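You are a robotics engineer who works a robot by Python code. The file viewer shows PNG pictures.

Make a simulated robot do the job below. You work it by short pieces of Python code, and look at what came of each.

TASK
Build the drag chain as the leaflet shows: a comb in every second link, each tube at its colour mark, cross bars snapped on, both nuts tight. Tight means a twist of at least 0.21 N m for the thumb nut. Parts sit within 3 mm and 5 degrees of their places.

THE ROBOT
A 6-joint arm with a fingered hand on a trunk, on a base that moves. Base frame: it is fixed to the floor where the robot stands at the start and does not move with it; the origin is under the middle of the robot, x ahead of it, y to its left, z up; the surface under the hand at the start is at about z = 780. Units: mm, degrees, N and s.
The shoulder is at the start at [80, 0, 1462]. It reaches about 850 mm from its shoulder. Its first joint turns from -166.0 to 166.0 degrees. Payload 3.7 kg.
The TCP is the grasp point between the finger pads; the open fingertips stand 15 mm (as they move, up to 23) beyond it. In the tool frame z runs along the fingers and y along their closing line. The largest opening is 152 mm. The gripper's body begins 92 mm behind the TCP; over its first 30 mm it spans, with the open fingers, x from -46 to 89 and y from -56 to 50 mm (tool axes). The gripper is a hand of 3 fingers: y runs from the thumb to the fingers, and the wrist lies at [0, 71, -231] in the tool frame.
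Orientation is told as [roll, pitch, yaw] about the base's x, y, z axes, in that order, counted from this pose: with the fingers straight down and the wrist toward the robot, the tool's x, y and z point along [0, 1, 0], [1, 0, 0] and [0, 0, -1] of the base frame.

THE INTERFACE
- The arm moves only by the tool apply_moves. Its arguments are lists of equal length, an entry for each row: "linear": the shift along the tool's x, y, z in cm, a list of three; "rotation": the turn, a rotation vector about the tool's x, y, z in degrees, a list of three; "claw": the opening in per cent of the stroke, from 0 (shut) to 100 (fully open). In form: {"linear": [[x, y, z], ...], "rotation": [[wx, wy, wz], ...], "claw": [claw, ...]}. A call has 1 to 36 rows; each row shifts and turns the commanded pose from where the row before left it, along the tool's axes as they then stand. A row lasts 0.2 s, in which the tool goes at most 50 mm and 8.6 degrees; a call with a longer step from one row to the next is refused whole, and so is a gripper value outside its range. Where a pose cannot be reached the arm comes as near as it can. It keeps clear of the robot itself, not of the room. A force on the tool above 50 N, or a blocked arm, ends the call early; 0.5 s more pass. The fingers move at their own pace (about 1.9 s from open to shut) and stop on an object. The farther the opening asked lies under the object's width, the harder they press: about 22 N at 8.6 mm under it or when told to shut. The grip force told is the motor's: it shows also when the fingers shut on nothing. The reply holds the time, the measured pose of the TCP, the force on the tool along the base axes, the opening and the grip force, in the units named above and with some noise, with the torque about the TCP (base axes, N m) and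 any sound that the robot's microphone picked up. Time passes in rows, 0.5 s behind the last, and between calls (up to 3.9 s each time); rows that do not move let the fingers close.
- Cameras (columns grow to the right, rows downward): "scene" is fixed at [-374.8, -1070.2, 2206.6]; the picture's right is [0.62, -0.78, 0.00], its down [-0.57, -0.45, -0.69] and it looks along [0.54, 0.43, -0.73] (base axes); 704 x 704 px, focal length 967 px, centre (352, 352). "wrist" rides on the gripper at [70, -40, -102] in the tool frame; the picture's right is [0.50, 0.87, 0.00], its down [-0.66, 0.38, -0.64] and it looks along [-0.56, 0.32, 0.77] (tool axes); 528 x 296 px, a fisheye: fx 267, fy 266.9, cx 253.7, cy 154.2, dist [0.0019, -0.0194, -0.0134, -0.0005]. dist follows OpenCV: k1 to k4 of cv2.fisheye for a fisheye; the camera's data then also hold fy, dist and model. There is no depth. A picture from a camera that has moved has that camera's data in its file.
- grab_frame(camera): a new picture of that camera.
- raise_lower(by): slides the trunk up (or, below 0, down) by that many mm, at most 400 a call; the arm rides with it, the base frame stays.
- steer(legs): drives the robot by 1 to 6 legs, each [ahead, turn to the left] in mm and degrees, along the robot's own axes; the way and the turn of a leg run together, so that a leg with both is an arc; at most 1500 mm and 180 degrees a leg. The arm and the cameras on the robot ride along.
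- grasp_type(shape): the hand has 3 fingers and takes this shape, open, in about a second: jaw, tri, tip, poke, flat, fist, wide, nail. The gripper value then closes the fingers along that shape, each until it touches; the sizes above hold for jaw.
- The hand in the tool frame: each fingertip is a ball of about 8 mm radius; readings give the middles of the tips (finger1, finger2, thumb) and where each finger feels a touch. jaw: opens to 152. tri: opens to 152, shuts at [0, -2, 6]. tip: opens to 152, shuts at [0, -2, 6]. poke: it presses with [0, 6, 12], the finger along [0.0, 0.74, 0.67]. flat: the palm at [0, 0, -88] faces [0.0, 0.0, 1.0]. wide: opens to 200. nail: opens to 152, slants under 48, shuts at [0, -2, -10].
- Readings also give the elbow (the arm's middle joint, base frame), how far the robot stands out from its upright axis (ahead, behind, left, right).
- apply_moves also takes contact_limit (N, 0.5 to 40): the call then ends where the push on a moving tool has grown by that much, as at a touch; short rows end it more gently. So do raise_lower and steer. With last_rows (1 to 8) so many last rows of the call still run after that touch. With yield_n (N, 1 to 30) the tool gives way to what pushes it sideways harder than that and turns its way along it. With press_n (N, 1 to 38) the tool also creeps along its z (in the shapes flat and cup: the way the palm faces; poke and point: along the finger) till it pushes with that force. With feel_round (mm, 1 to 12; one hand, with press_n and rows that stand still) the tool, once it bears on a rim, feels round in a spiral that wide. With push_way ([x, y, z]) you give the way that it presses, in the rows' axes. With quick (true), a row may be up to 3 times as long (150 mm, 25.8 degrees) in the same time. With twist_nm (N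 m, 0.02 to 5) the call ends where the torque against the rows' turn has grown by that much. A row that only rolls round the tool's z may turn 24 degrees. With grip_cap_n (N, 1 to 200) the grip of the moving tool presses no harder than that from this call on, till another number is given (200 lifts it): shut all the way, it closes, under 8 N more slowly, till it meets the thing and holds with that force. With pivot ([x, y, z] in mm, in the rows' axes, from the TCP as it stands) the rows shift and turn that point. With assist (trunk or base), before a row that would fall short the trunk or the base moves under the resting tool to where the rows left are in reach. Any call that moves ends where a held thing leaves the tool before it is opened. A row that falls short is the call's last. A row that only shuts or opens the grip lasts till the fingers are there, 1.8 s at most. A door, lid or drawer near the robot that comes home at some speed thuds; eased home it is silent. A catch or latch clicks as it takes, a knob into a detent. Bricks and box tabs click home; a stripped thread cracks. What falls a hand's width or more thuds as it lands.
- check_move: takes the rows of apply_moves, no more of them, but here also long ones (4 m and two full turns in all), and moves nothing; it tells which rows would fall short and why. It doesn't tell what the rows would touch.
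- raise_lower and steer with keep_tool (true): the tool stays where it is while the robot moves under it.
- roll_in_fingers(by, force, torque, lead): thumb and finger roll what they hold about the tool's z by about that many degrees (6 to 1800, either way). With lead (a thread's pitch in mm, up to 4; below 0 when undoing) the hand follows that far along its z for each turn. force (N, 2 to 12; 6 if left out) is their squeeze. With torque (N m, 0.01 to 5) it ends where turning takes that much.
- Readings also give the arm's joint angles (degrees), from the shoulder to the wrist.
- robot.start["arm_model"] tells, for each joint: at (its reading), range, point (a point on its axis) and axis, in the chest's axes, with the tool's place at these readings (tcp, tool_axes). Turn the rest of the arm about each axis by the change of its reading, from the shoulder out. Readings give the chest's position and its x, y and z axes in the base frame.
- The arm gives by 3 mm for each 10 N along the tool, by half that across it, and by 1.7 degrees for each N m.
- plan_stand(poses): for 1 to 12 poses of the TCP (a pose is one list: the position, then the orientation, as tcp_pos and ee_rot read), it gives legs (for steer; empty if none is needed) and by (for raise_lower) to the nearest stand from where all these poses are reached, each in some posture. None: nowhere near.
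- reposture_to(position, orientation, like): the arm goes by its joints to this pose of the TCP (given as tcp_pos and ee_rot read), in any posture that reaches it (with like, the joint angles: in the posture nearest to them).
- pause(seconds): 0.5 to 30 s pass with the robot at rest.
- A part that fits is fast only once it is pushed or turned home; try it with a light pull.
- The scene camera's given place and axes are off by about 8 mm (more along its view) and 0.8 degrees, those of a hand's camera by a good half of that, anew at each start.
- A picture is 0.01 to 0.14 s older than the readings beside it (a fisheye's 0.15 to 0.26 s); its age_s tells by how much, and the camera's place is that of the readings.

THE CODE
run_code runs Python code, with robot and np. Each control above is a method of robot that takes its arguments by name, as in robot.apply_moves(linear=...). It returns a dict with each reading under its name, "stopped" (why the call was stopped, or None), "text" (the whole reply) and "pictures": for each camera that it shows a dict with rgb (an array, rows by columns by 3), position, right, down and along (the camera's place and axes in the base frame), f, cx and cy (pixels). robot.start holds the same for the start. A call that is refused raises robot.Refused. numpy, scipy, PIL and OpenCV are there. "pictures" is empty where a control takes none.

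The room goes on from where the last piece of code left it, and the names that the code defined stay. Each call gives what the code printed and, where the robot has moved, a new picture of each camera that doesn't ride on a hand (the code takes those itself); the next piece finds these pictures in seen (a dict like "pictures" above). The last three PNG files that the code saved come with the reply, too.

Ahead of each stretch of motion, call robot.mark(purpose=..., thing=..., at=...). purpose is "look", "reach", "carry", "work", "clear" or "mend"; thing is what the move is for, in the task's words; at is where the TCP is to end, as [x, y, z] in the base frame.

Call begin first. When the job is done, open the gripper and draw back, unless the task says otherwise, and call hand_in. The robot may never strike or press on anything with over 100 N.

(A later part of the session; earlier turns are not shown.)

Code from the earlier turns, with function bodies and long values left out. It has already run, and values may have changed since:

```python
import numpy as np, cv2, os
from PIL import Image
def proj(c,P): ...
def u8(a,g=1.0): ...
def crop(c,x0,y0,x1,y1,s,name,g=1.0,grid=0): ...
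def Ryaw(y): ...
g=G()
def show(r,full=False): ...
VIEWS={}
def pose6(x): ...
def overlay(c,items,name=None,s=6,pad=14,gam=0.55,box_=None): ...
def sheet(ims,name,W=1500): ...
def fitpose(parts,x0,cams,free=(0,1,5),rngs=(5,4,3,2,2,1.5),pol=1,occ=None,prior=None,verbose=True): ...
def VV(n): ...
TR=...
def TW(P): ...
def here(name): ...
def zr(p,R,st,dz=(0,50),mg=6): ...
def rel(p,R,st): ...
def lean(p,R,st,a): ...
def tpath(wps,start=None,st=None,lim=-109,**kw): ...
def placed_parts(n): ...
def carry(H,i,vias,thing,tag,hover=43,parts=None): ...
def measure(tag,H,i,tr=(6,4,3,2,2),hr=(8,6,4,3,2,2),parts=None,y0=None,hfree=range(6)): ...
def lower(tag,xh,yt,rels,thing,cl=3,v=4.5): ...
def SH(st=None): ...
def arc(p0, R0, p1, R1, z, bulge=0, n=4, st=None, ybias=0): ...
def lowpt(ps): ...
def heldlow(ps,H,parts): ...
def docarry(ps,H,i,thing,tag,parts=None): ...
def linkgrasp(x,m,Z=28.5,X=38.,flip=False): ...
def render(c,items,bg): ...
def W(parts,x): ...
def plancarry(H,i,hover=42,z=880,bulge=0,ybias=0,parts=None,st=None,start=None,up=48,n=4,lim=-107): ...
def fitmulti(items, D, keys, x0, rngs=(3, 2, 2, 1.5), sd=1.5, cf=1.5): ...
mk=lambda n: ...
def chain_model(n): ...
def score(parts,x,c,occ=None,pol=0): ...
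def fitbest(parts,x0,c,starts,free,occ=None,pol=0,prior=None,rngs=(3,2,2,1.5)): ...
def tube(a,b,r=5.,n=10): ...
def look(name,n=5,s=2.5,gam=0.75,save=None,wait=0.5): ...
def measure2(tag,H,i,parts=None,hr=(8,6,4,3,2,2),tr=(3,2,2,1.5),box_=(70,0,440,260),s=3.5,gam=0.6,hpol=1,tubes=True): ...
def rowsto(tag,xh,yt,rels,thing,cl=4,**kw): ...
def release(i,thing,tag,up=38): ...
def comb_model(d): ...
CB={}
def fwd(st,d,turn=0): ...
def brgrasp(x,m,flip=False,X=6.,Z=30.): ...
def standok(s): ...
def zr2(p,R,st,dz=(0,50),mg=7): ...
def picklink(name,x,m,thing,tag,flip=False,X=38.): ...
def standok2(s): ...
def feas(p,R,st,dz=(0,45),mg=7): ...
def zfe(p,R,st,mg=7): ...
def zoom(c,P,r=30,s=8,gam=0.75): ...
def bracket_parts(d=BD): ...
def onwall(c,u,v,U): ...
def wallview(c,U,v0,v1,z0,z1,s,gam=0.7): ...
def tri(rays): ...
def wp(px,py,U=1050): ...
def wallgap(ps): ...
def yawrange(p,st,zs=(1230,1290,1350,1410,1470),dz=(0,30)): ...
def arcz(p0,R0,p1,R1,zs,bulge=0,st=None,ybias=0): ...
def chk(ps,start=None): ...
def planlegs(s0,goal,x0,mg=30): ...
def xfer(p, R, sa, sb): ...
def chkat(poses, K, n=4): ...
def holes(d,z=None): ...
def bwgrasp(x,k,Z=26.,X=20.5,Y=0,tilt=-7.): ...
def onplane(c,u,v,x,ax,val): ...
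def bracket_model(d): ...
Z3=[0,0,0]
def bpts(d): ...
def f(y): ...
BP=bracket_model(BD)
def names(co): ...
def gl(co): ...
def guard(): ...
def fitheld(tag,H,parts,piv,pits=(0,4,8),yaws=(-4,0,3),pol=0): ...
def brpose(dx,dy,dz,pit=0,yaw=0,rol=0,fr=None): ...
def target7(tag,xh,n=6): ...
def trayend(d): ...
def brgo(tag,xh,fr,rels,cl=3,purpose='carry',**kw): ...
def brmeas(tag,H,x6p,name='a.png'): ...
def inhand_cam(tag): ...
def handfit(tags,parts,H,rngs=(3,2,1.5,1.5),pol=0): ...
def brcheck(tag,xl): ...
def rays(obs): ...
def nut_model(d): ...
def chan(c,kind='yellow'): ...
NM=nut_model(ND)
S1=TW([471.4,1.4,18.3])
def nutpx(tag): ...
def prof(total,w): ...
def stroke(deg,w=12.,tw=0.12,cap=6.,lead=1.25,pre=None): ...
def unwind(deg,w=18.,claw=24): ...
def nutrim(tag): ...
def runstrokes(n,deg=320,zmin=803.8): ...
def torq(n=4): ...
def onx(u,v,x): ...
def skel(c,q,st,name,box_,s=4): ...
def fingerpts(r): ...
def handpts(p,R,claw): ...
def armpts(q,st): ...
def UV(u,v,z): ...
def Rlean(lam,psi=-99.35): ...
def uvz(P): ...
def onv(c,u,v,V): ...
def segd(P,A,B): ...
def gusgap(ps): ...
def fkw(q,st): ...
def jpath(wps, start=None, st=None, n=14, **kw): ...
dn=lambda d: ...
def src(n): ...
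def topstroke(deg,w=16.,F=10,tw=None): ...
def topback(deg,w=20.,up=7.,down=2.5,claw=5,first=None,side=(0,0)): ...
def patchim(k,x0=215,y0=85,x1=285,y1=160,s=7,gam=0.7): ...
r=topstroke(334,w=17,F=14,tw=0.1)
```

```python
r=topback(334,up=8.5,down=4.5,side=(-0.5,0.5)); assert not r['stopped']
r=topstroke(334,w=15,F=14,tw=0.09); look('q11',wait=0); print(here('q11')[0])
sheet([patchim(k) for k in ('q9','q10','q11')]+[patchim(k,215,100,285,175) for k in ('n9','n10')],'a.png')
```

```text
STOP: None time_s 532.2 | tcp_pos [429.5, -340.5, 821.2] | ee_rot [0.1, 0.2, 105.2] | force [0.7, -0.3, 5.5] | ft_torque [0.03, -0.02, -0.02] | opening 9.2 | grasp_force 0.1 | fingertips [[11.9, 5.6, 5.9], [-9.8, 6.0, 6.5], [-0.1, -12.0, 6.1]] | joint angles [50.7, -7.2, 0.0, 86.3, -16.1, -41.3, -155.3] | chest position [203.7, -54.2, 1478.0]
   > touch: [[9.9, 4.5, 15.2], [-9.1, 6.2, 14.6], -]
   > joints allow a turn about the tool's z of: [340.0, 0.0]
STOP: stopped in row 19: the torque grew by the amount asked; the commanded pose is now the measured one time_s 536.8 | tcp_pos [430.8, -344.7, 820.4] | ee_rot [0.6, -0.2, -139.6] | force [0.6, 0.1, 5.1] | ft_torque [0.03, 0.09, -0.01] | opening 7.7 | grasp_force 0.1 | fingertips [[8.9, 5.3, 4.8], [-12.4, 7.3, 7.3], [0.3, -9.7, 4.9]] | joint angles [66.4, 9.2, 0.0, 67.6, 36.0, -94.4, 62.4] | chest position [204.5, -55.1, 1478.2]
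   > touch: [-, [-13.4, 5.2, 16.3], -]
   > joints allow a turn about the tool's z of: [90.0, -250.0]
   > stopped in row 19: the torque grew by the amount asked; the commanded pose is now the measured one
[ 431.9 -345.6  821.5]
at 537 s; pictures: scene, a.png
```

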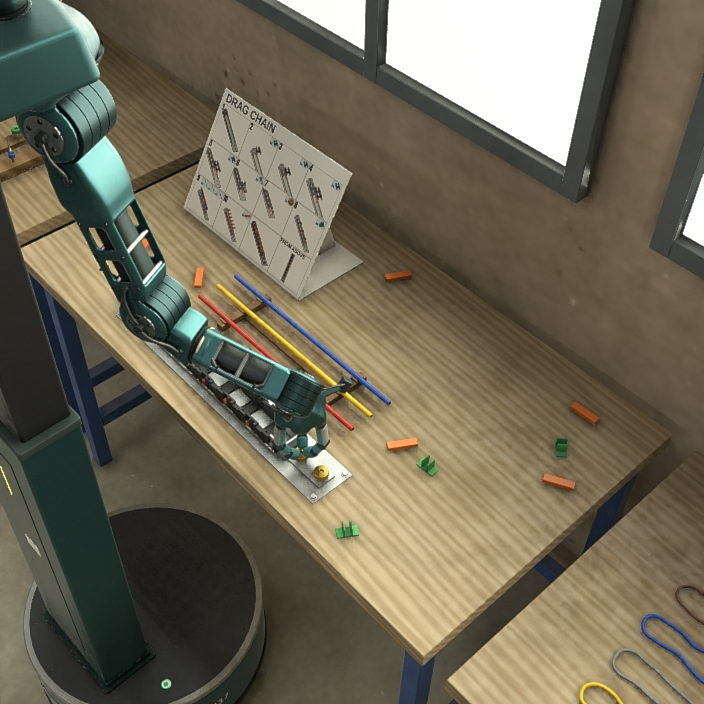

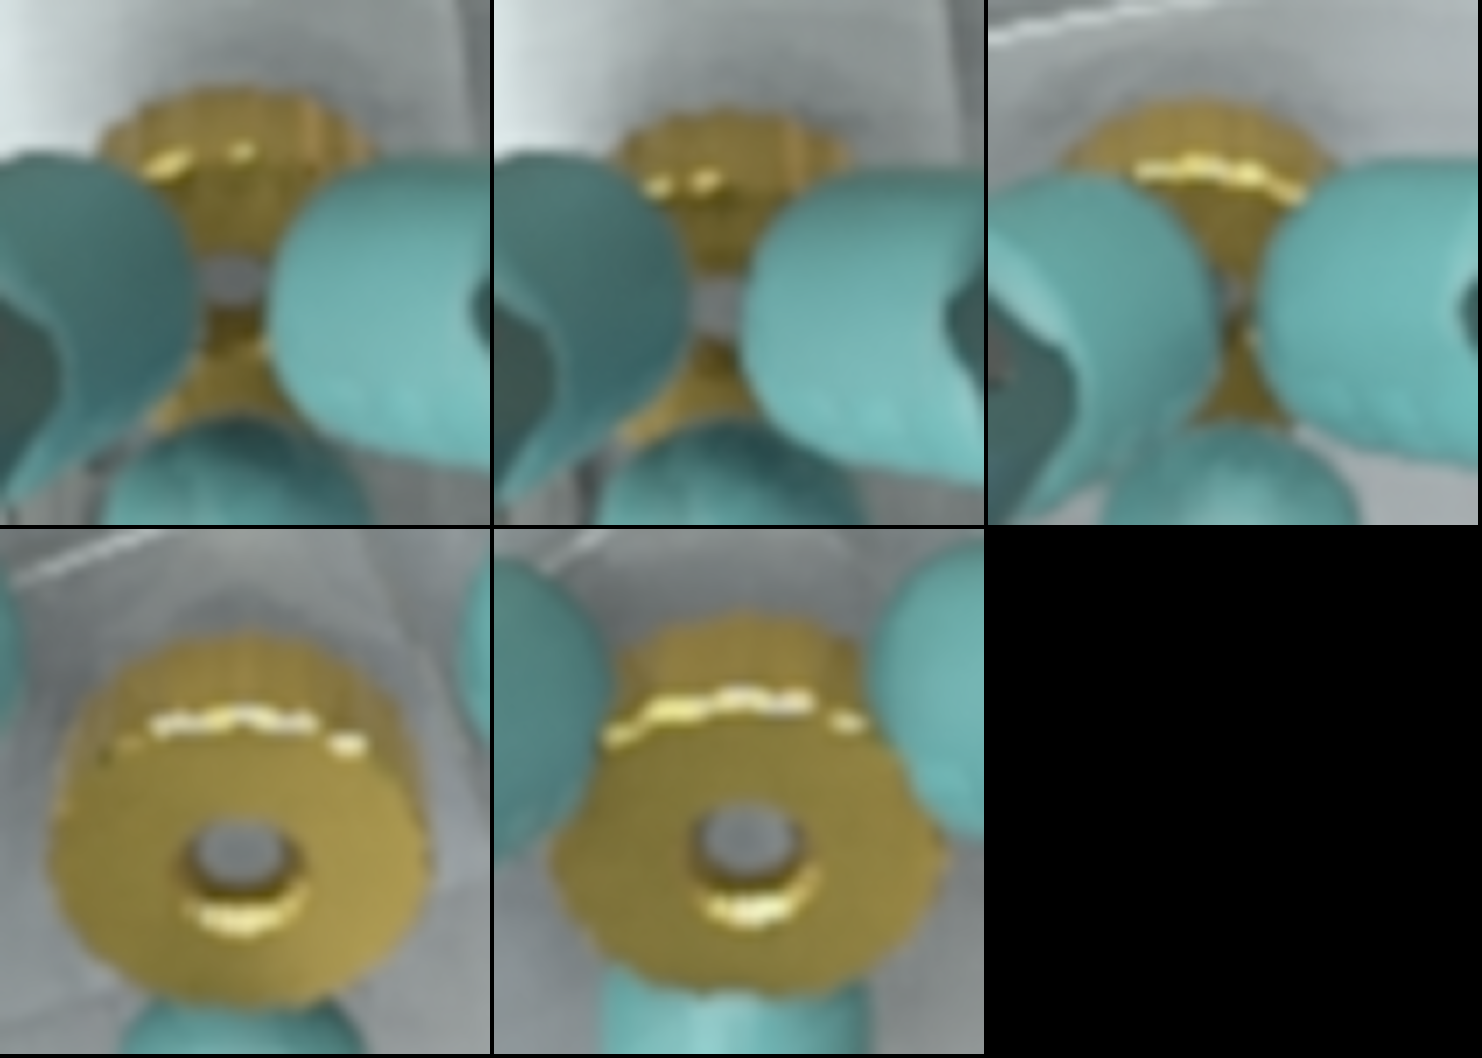

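```python
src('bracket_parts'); 
for v in BP: print(v.min(0).round(1),v.max(0).round(1))
xb_=np.r_[TW([418.5,1.4,0]),0,0,TR[5]]
ims=[overlay(VV(k),[(BP,pose6(xb_))],s=4,gam=0.8,box_=(60,40,400,260)) for k in ('q4',)]
Image.fromarray(ims[0]).save('a.png')
ims=[overlay(VV(k),[(BP,pose6(xb_))],s=2.5,gam=0.8,box_=(0,0,528,296)) for k in ('q10','n3')]
sheet(ims,'b.png')
```

```text
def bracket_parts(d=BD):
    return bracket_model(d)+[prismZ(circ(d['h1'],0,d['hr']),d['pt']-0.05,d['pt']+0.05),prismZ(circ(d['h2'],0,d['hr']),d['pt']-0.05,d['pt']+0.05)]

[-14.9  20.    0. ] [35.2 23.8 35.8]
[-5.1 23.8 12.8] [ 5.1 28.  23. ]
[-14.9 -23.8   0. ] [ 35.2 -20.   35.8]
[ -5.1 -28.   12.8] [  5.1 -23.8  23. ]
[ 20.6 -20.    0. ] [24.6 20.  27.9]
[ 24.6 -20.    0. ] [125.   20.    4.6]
at 537 s; pictures: a.png, b.png
```

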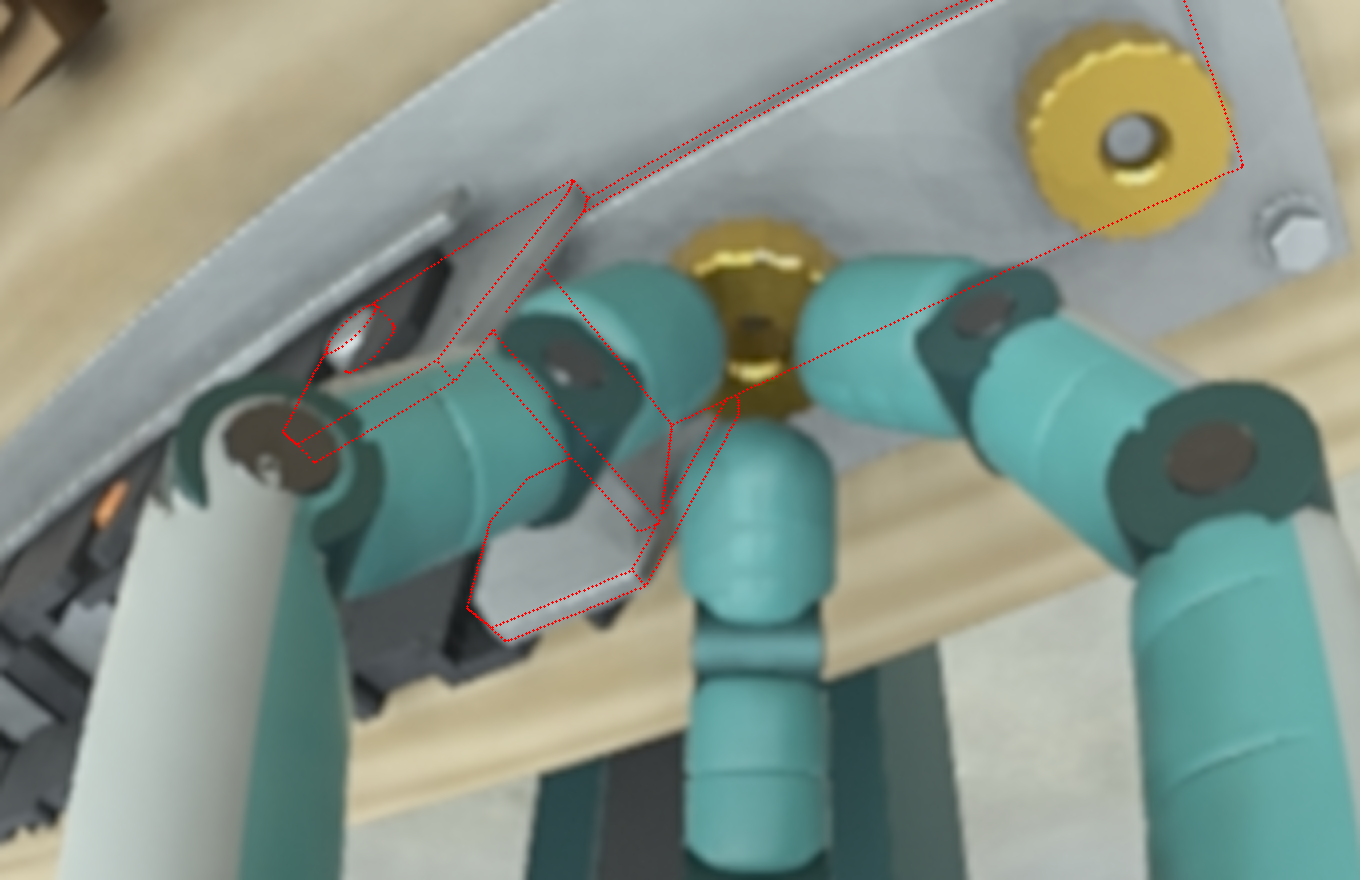

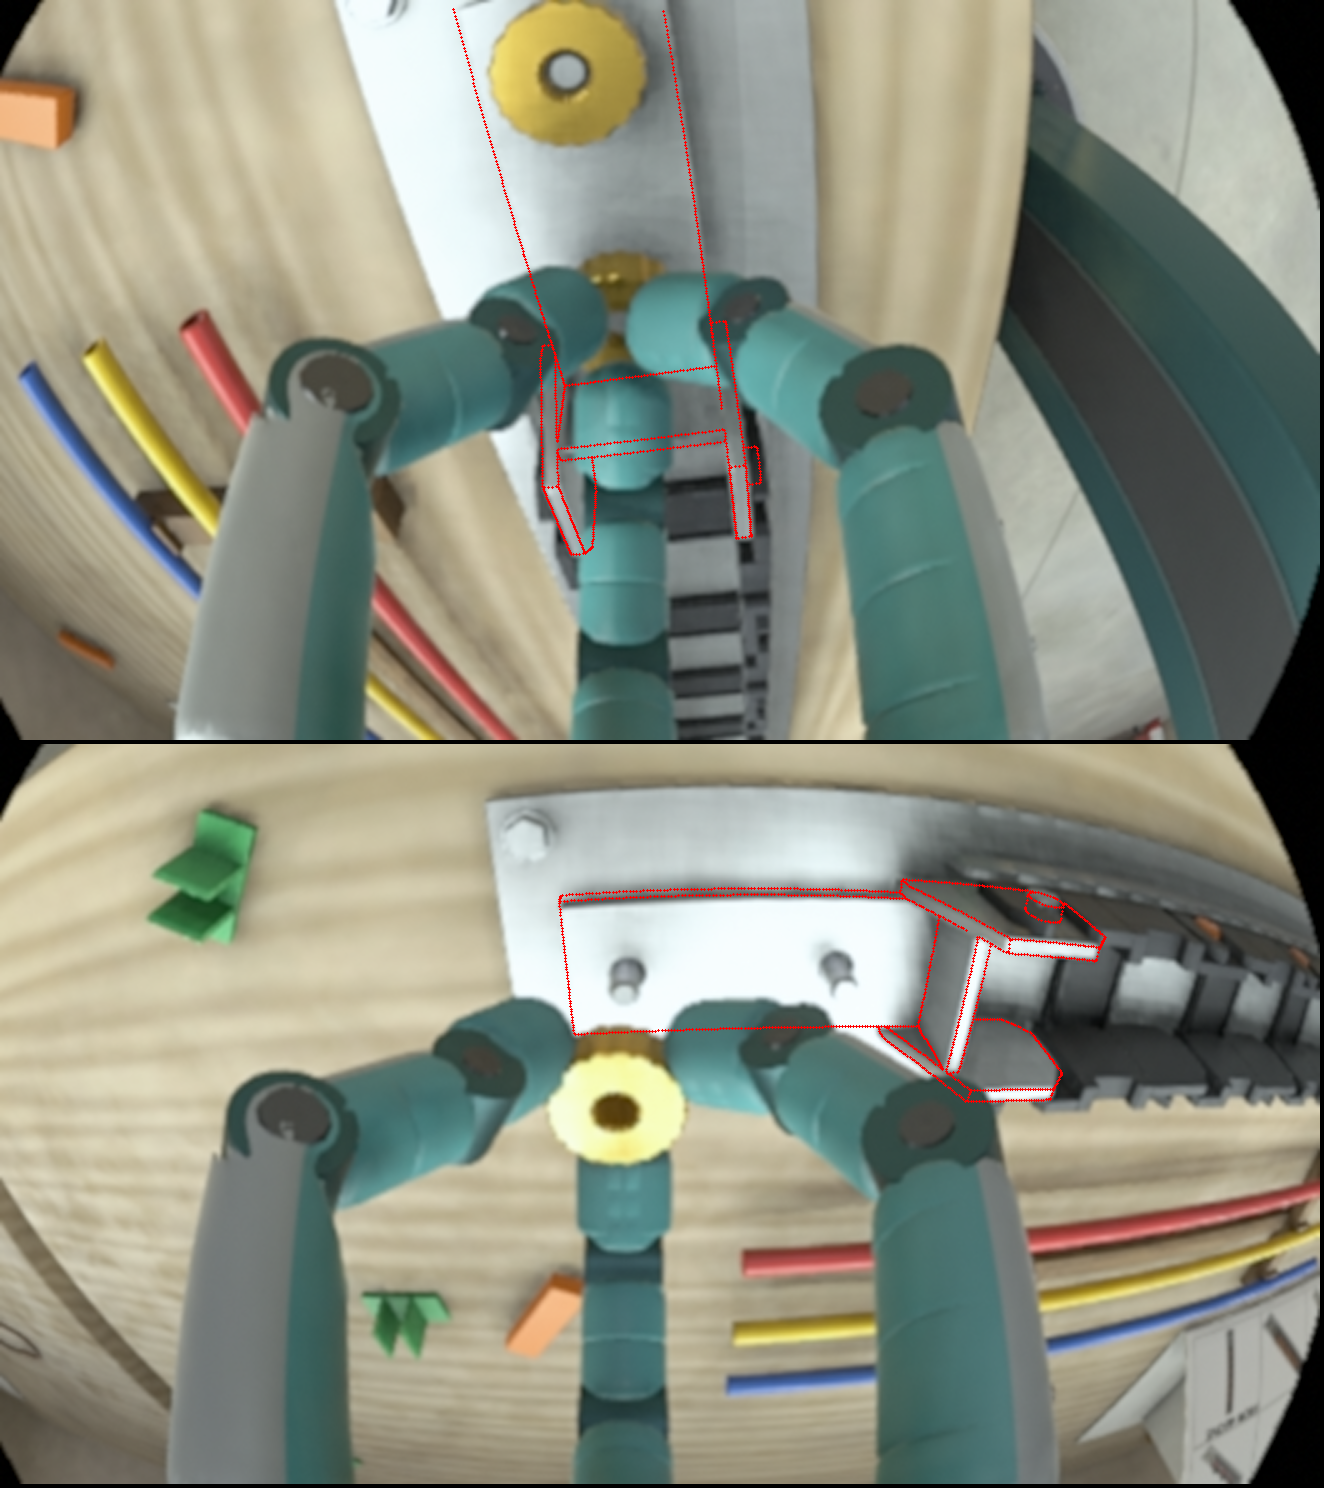

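```python
from scipy.spatial import ConvexHull, cKDTree
def surfpts(parts,step=1.0):
    out=[]
    for v in parts:
        h=ConvexHull(v)
        for s in h.simplices:
            a,b,c_=v[s]; n=int(max(np.linalg.norm(b-a),np.linalg.norm(c_-a),np.linalg.norm(c_-b))/step)+1
            i,j=np.meshgrid(np.arange(n+1),np.arange(n+1)); m=i+j<=n
            out.append(a+np.outer(i[m]/n,b-a)+np.outer(j[m]/n,c_-a))
    P=np.vstack(out); _,k=np.unique(np.round(P/step*1.5).astype(int),axis=0,return_index=True); return P[k]
def fingers3(rs,n=8):
    out=[]
    for a,r in zip([30,150,270],rs):
        rd=20.2+(r-7)*0.78; rm=43.7+(r-7)*0.57 if r<40 else 62.5+(r-40)*0.12
        d=np.array([np.cos(np.radians(a)),np.sin(np.radians(a)),0]); K=np.array([d*r+[0,0,6],d*rd+[0,0,-16],d*rm+[0,0,-43]])
        out.append(np.array([K[i]*(1-t)+K[i+1]*t for i in range(2) for t in np.arange(n)/n]))
    return out
def fclear(tree,p,R,rs,rad=9.6): return np.array([tree.query(p+F@R.T)[0].min()-rad for F in fingers3(rs)])
tb=cKDTree(surfpts(W(BP[:5],xb_)))
for r_ in (20,25): print(r_,[(y,fclear(tb,np.r_[S1[:2],804.8],Ryaw(y),[r_]*3).min().round(1)) for y in range(-130,-195,-5)])
ch=inhand_cam('q11'); x=fitpose(NM,np.r_[here('q11')[0]-[0,0,31],0,0,0],[chan(VV('q11'))],free=(0,1),rngs=(5,4,3,2,2),pol=-1)
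c=VV('q11'); crop(c,150,20,400,200,5,'a.png',g=0.8,grid=10)
```

```text
20 [(-130, np.float64(-3.7)), (-135, np.float64(-2.5)), (-140, np.float64(-1.1)), (-145, np.float64(0.4)), (-150, np.float64(1.0)), (-155, np.float64(1.8)), (-160, np.float64(2.6)), (-165, np.float64(1.6)), (-170, np.float64(0.9)), (-175, np.float64(0.0)), (-180, np.float64(-1.5)), (-185, np.float64(-2.8)), (-190, np.float64(-3.9))]
25 [(-130, np.float64(-6.8)), (-135, np.float64(-5.7)), (-140, np.float64(-4.3)), (-145, np.float64(-3.9)), (-150, np.float64(-2.8)), (-155, np.float64(-1.3)), (-160, np.float64(-0.0)), (-165, np.float64(-1.7)), (-170, np.float64(-3.1)), (-175, np.float64(-4.0)), (-180, np.float64(-4.6)), (-185, np.float64(-6.0)), (-190, np.float64(-7.1))]
fit [429.81, -346.2, 790.48, 0.0, 0.0, 0.0] n 21 med 0.80 in 0.48
at 537 s; pictures: a.png
```

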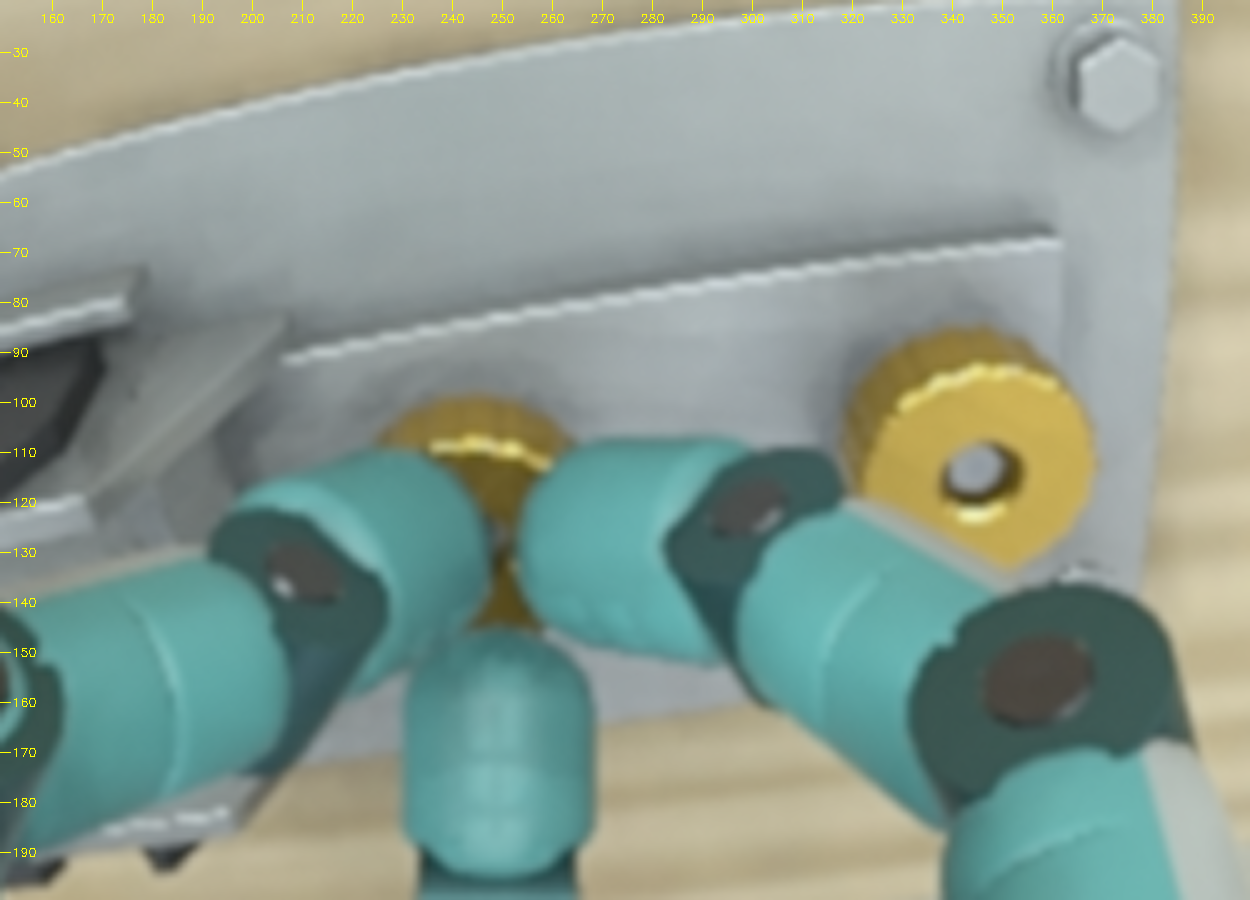

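```python
robot.mark(purpose='work',thing='thumb nut',at=[429.4,-342,806])
lin=[[0,0,-0.3],[-0.08,-0.14,0],[0,0,0.6],[0,0,0.7],[0,0,0.45]]; rot=[[0,0,4],[0,0,5],Z3,Z3,Z3]
r=show(robot.apply_moves(linear=lin,rotation=rot,claw=[20]*5,grip_cap_n=200,contact_limit=8)); g.claw=20
look('q12',wait=0); crop(VV('q12'),170,70,330,200,7,'a.png',g=0.8,grid=10); print(here('q12')[0])
```

```text
STOP: None time_s 538.2 | tcp_pos [430.3, -343.7, 807.0] | ee_rot [0.5, -0.2, -149.1] | force [-0.6, -1.4, 1.3] | ft_torque [-0.01, -0.03, -0.07] | opening 30.7 | grasp_force 0.0 | fingertips [[20.0, 12.2, 5.9], [-20.9, 11.5, 6.4], [0.5, -21.6, 5.6]] | joint angles [66.9, 8.0, 0.0, 65.7, 38.3, -86.9, 67.5] | chest position [204.0, -55.4, 1477.6]
   > touch: [-, -, [-5.4, -30.1, 8.2]]
   > joints allow a turn about the tool's z of: [90.0, -260.0]
[ 431.4 -343.7  806.5]
at 538 s; pictures: scene, a.png
```

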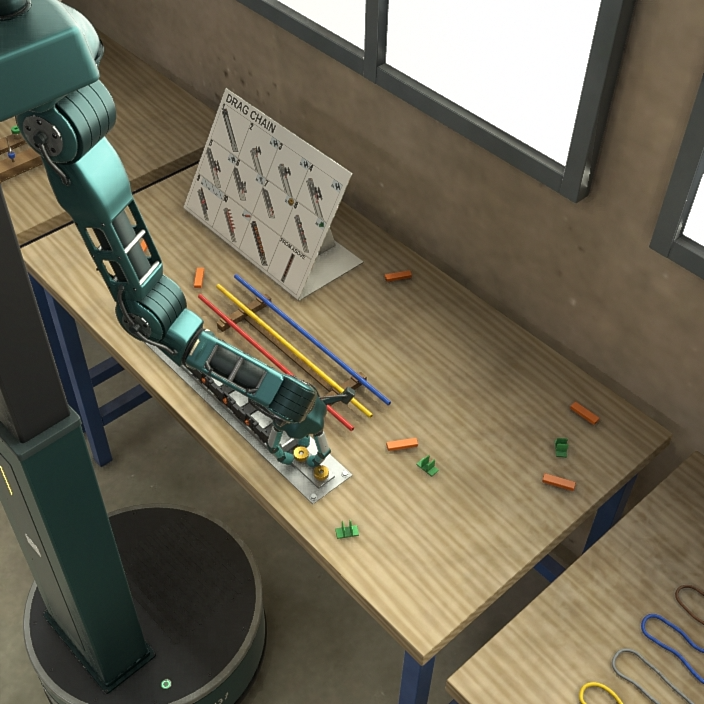

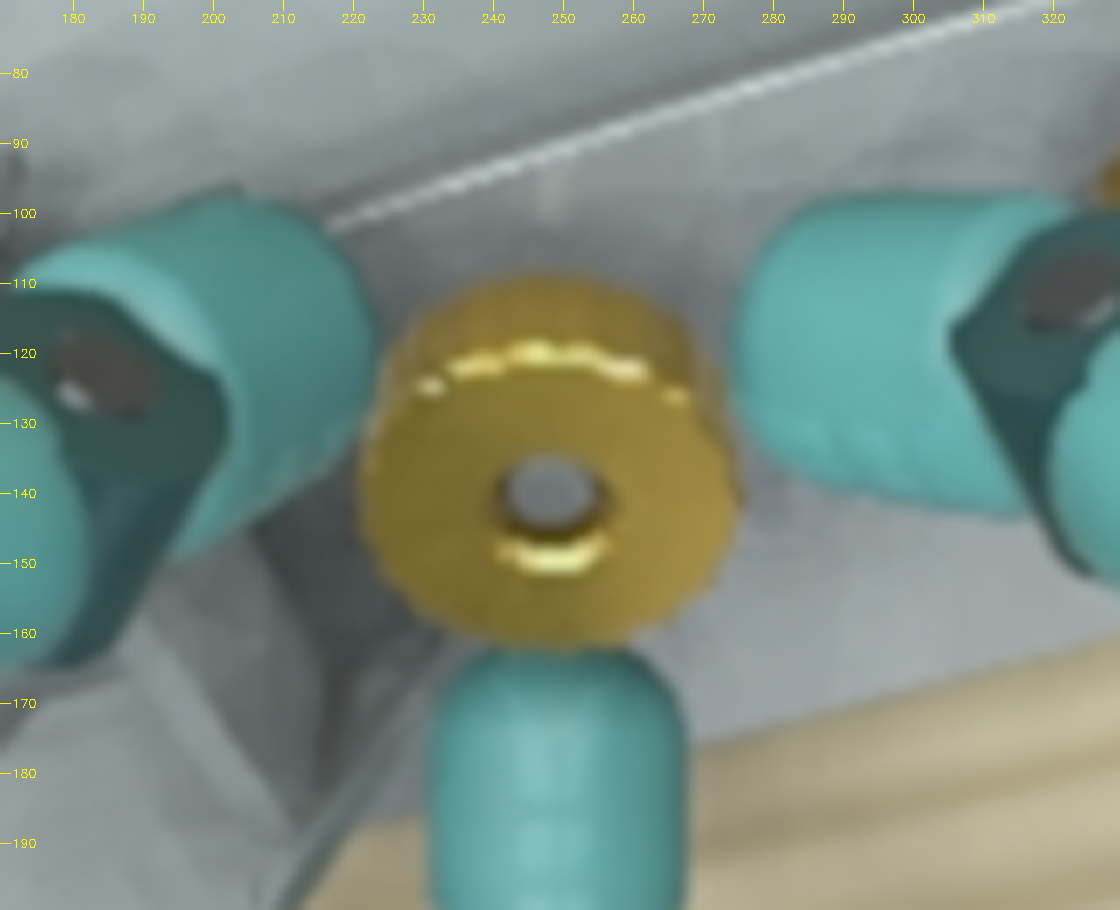

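```python
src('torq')
r=show(robot.apply_moves(linear=[[0,0,0.1],Z3],rotation=[Z3]*2,claw=[8,8],grip_cap_n=200)); g.claw=8
r=show(robot.apply_moves(linear=[Z3]*9,rotation=[[0,0,3]]*9,claw=[8]*9,twist_nm=0.26))
look('q13',wait=0); crop(VV('q13'),170,70,330,200,7,'a.png',g=0.8,grid=10)
```

```text
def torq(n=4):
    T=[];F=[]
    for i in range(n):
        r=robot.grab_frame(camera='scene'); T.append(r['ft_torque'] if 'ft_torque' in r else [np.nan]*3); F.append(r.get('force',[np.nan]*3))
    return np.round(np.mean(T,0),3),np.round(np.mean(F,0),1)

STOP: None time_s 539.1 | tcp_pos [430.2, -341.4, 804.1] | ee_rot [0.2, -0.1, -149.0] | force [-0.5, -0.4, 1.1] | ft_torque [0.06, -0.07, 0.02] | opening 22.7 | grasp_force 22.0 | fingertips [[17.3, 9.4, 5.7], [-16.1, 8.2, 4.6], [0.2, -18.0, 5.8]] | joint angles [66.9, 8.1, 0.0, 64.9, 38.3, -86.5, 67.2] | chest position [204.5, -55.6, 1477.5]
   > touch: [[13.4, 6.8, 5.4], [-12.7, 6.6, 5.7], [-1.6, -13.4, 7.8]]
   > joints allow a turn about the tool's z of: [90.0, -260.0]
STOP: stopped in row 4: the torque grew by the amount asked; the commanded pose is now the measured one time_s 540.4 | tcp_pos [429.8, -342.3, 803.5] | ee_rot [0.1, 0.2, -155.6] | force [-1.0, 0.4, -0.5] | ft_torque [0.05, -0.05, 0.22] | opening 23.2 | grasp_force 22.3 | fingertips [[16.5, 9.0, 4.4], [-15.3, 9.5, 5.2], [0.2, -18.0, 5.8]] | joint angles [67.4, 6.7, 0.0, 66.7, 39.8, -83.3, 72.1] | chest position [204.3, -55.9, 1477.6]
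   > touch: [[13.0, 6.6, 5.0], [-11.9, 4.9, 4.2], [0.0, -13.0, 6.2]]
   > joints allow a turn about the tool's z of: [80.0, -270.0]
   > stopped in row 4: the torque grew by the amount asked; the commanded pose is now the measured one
at 540 s; pictures: scene, a.png
```

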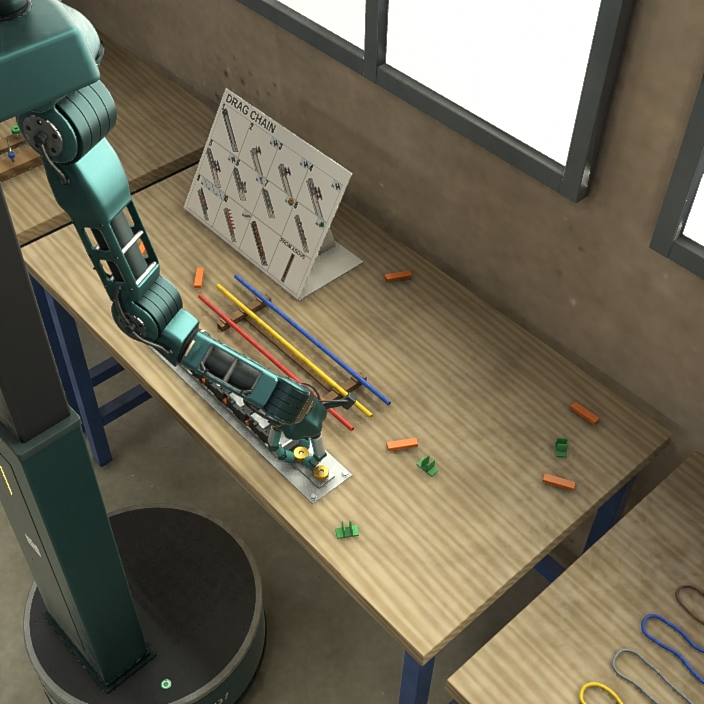

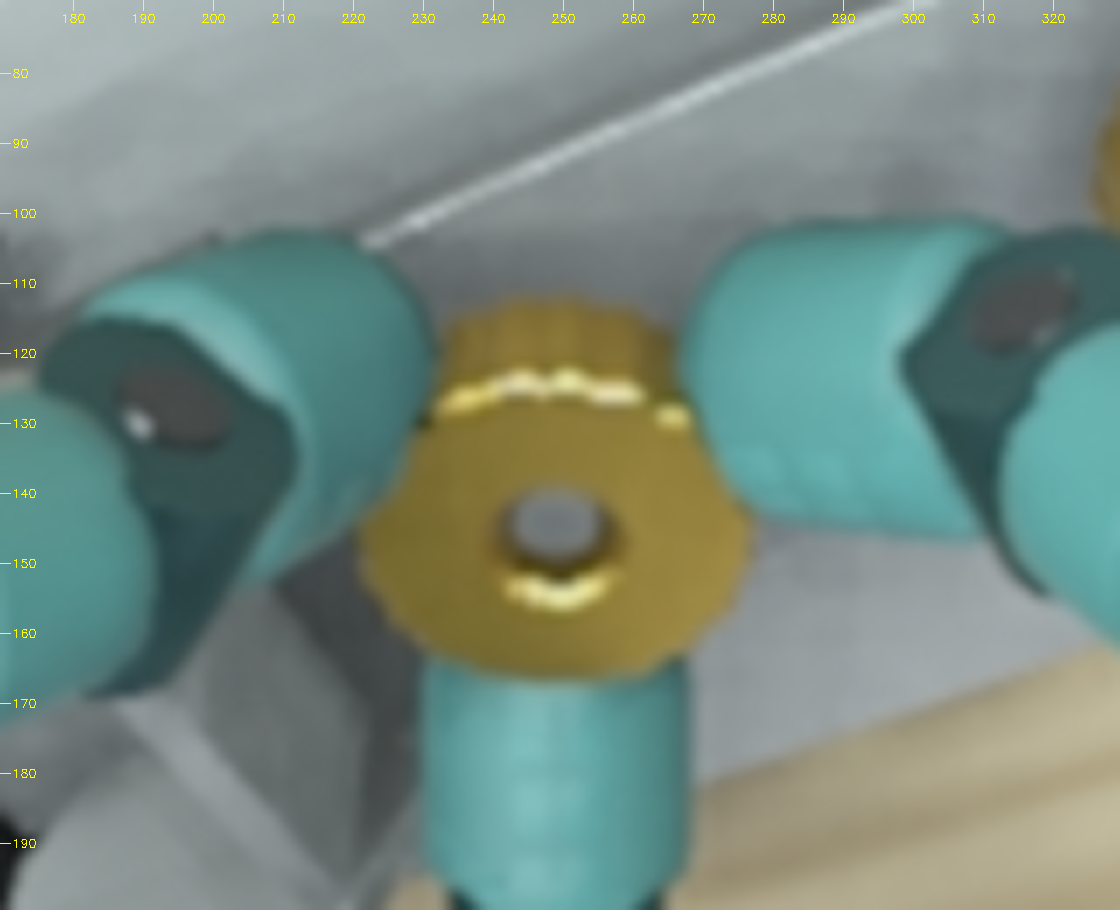

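```python
r=show(robot.apply_moves(linear=[Z3]*4,rotation=[[0,0,1.75]]*2+[Z3]*2,claw=[8]*4)); print(torq(6))
look('q14',wait=0); sheet([patchim(k,205,100,295,185) for k in ('q13','q14')],'a.png')
```

```text
STOP: None time_s 541.2 | tcp_pos [429.7, -341.8, 803.4] | ee_rot [0.2, 0.4, -159.0] | force [-1.6, 0.6, 0.4] | ft_torque [-0.01, -0.05, 0.31] | opening 23.2 | grasp_force 21.7 | fingertips [[15.7, 9.8, 4.9], [-15.3, 9.5, 5.2], [0.2, -18.0, 5.8]] | joint angles [67.7, 6.0, 0.0, 67.5, 40.6, -81.6, 74.3] | chest position [204.3, -55.2, 1477.6]
   > mean force: [-0.87, 0.7, 0.13]
   > touch: [[12.9, 5.4, 4.8], [-10.7, 5.8, 5.3], [-0.2, -13.3, 6.3]]
   > joints allow a turn about the tool's z of: [80.0, -270.0]
(array([nan, nan, nan]), array([nan, nan, nan]))
at 541 s; pictures: scene, a.png
```

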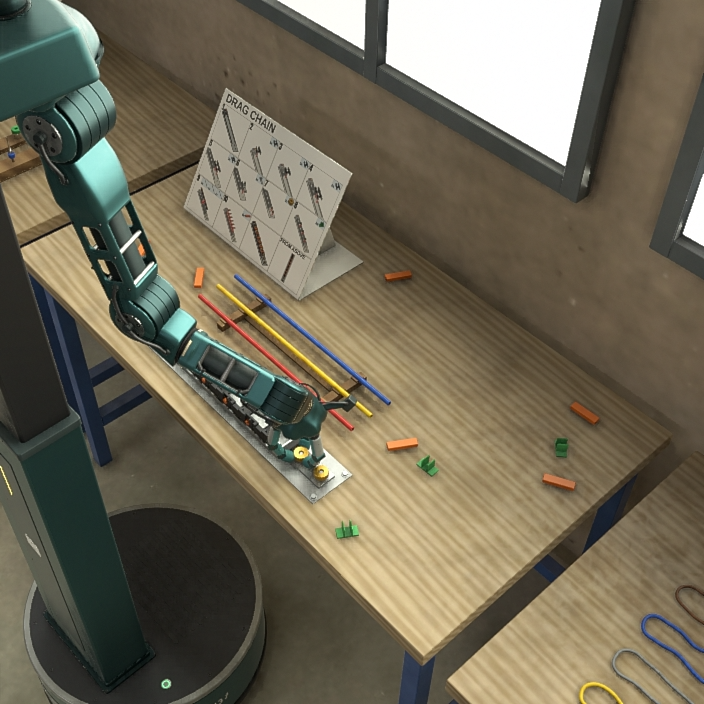

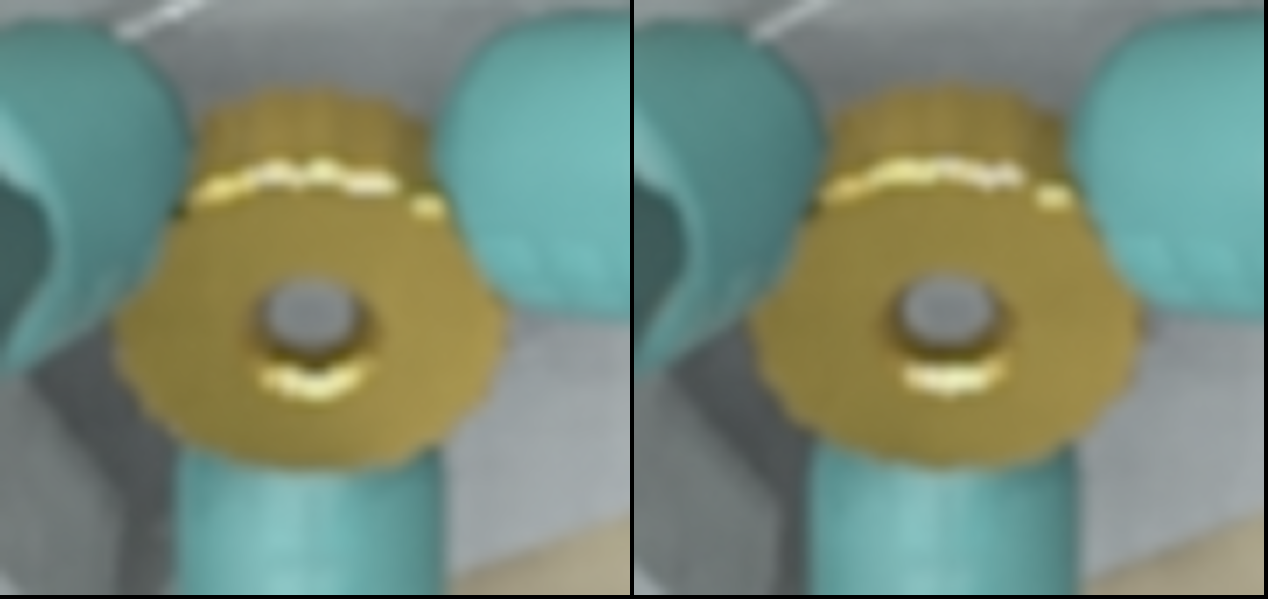

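View /tmp/leaf.png

```text
The path /tmp/leaf.png does not exist. Please provide a valid path.
```

```python
import os; print(os.getcwd())
im=Image.open('leaf.png'); print(im.size); im.save('a.png')
ims=[]
for k in ('n3','m1','m6','n2','n1','n4'):
    for nm in ('n','m'):
        c=VV(k); P=CB[nm][:3]+[0,0,10]; uv=np.ravel(proj(c,P)); d=np.linalg.norm(P-c['position'])
        if 10<uv[0]<518 and 10<uv[1]<286 and d<330: 
            z=zoom(c,P,r=int(40*267/d*0.75)+4,s=8 if d<220 else 10); cv2.putText(z,'%s %s %d'%(k,nm,d),(5,15),0,0.5,(255,0,0),1); ims.append(z)
sheet(ims,'b.png')
```

```text
/workdir/runs/start0
(1200, 1380)
at 541 s; pictures: a.png
```

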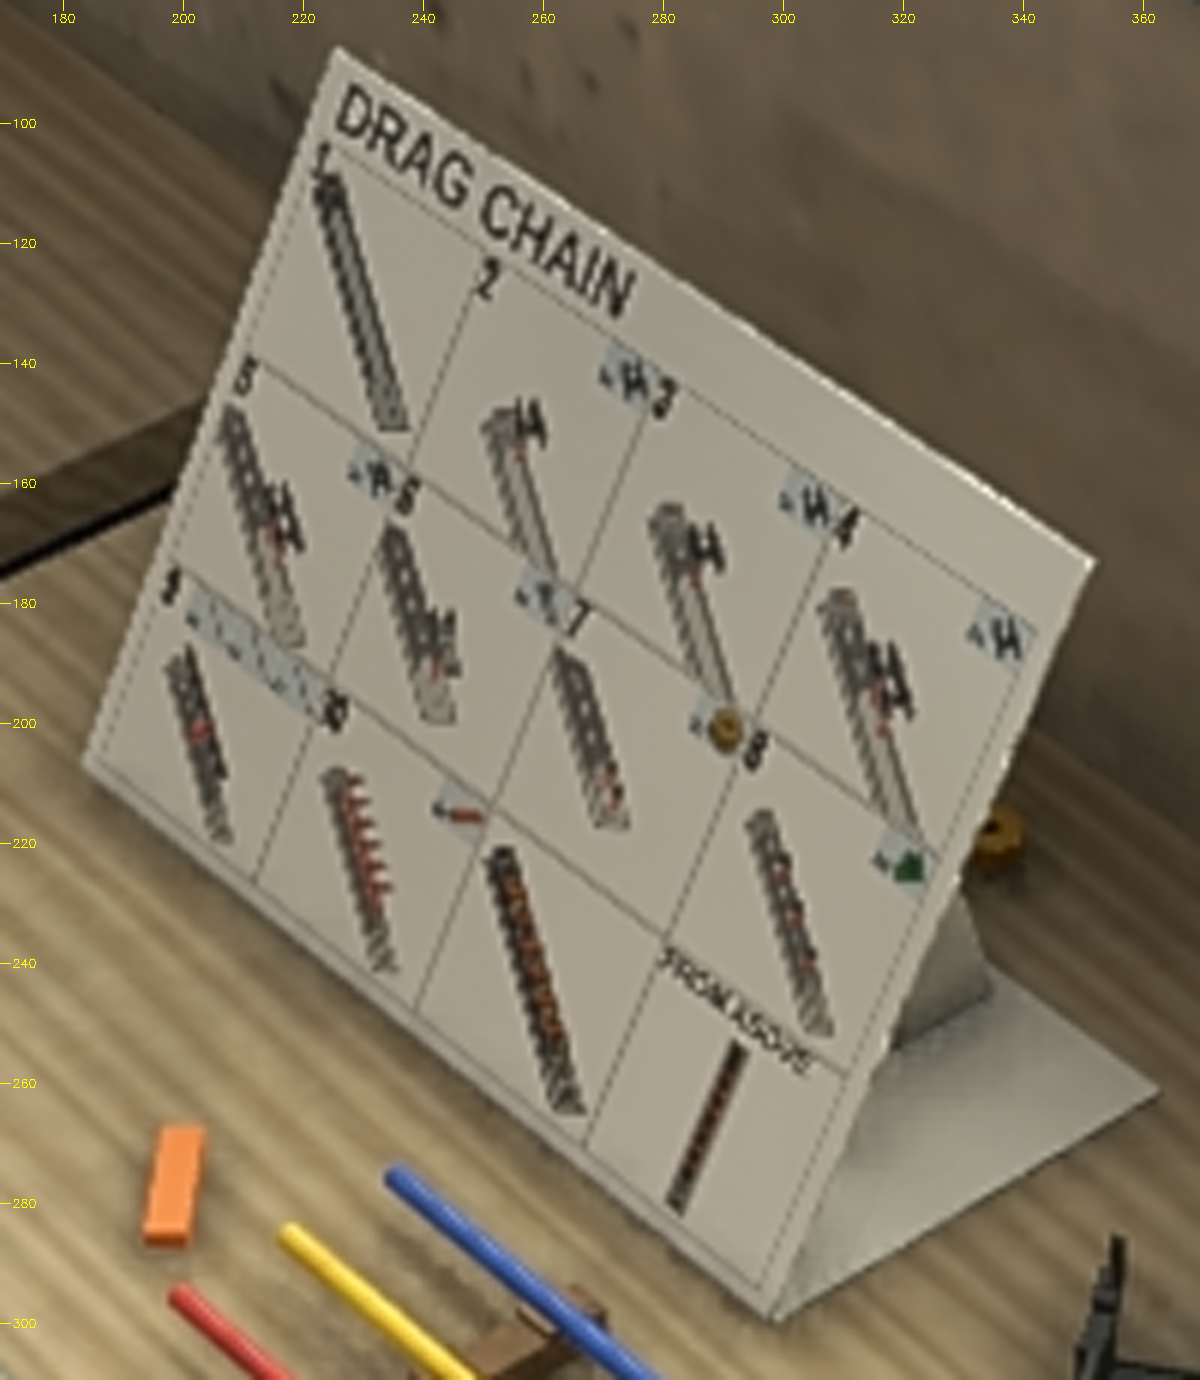

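```python
print(len(ims)); sheet(ims,'c.png')
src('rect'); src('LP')
sheet([np.ascontiguousarray(u8(cv2.resize(VIEWS[k]['rgb'].astype(np.float32),None,fx=2.5,fy=2.5,interpolation=cv2.INTER_CUBIC),1.0)) for k in ('l1','l2')],'t.png')
```

```text
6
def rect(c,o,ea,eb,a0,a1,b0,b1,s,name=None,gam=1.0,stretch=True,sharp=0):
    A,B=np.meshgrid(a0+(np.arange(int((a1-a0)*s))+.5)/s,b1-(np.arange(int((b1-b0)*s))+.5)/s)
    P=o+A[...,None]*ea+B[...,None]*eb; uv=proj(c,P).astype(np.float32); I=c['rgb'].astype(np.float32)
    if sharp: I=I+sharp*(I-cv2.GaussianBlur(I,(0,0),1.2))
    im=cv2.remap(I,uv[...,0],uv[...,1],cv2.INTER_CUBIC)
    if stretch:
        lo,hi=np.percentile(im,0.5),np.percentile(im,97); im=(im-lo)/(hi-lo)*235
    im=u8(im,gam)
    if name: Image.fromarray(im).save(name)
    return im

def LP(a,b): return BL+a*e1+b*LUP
at 541 s; pictures: t.png
```

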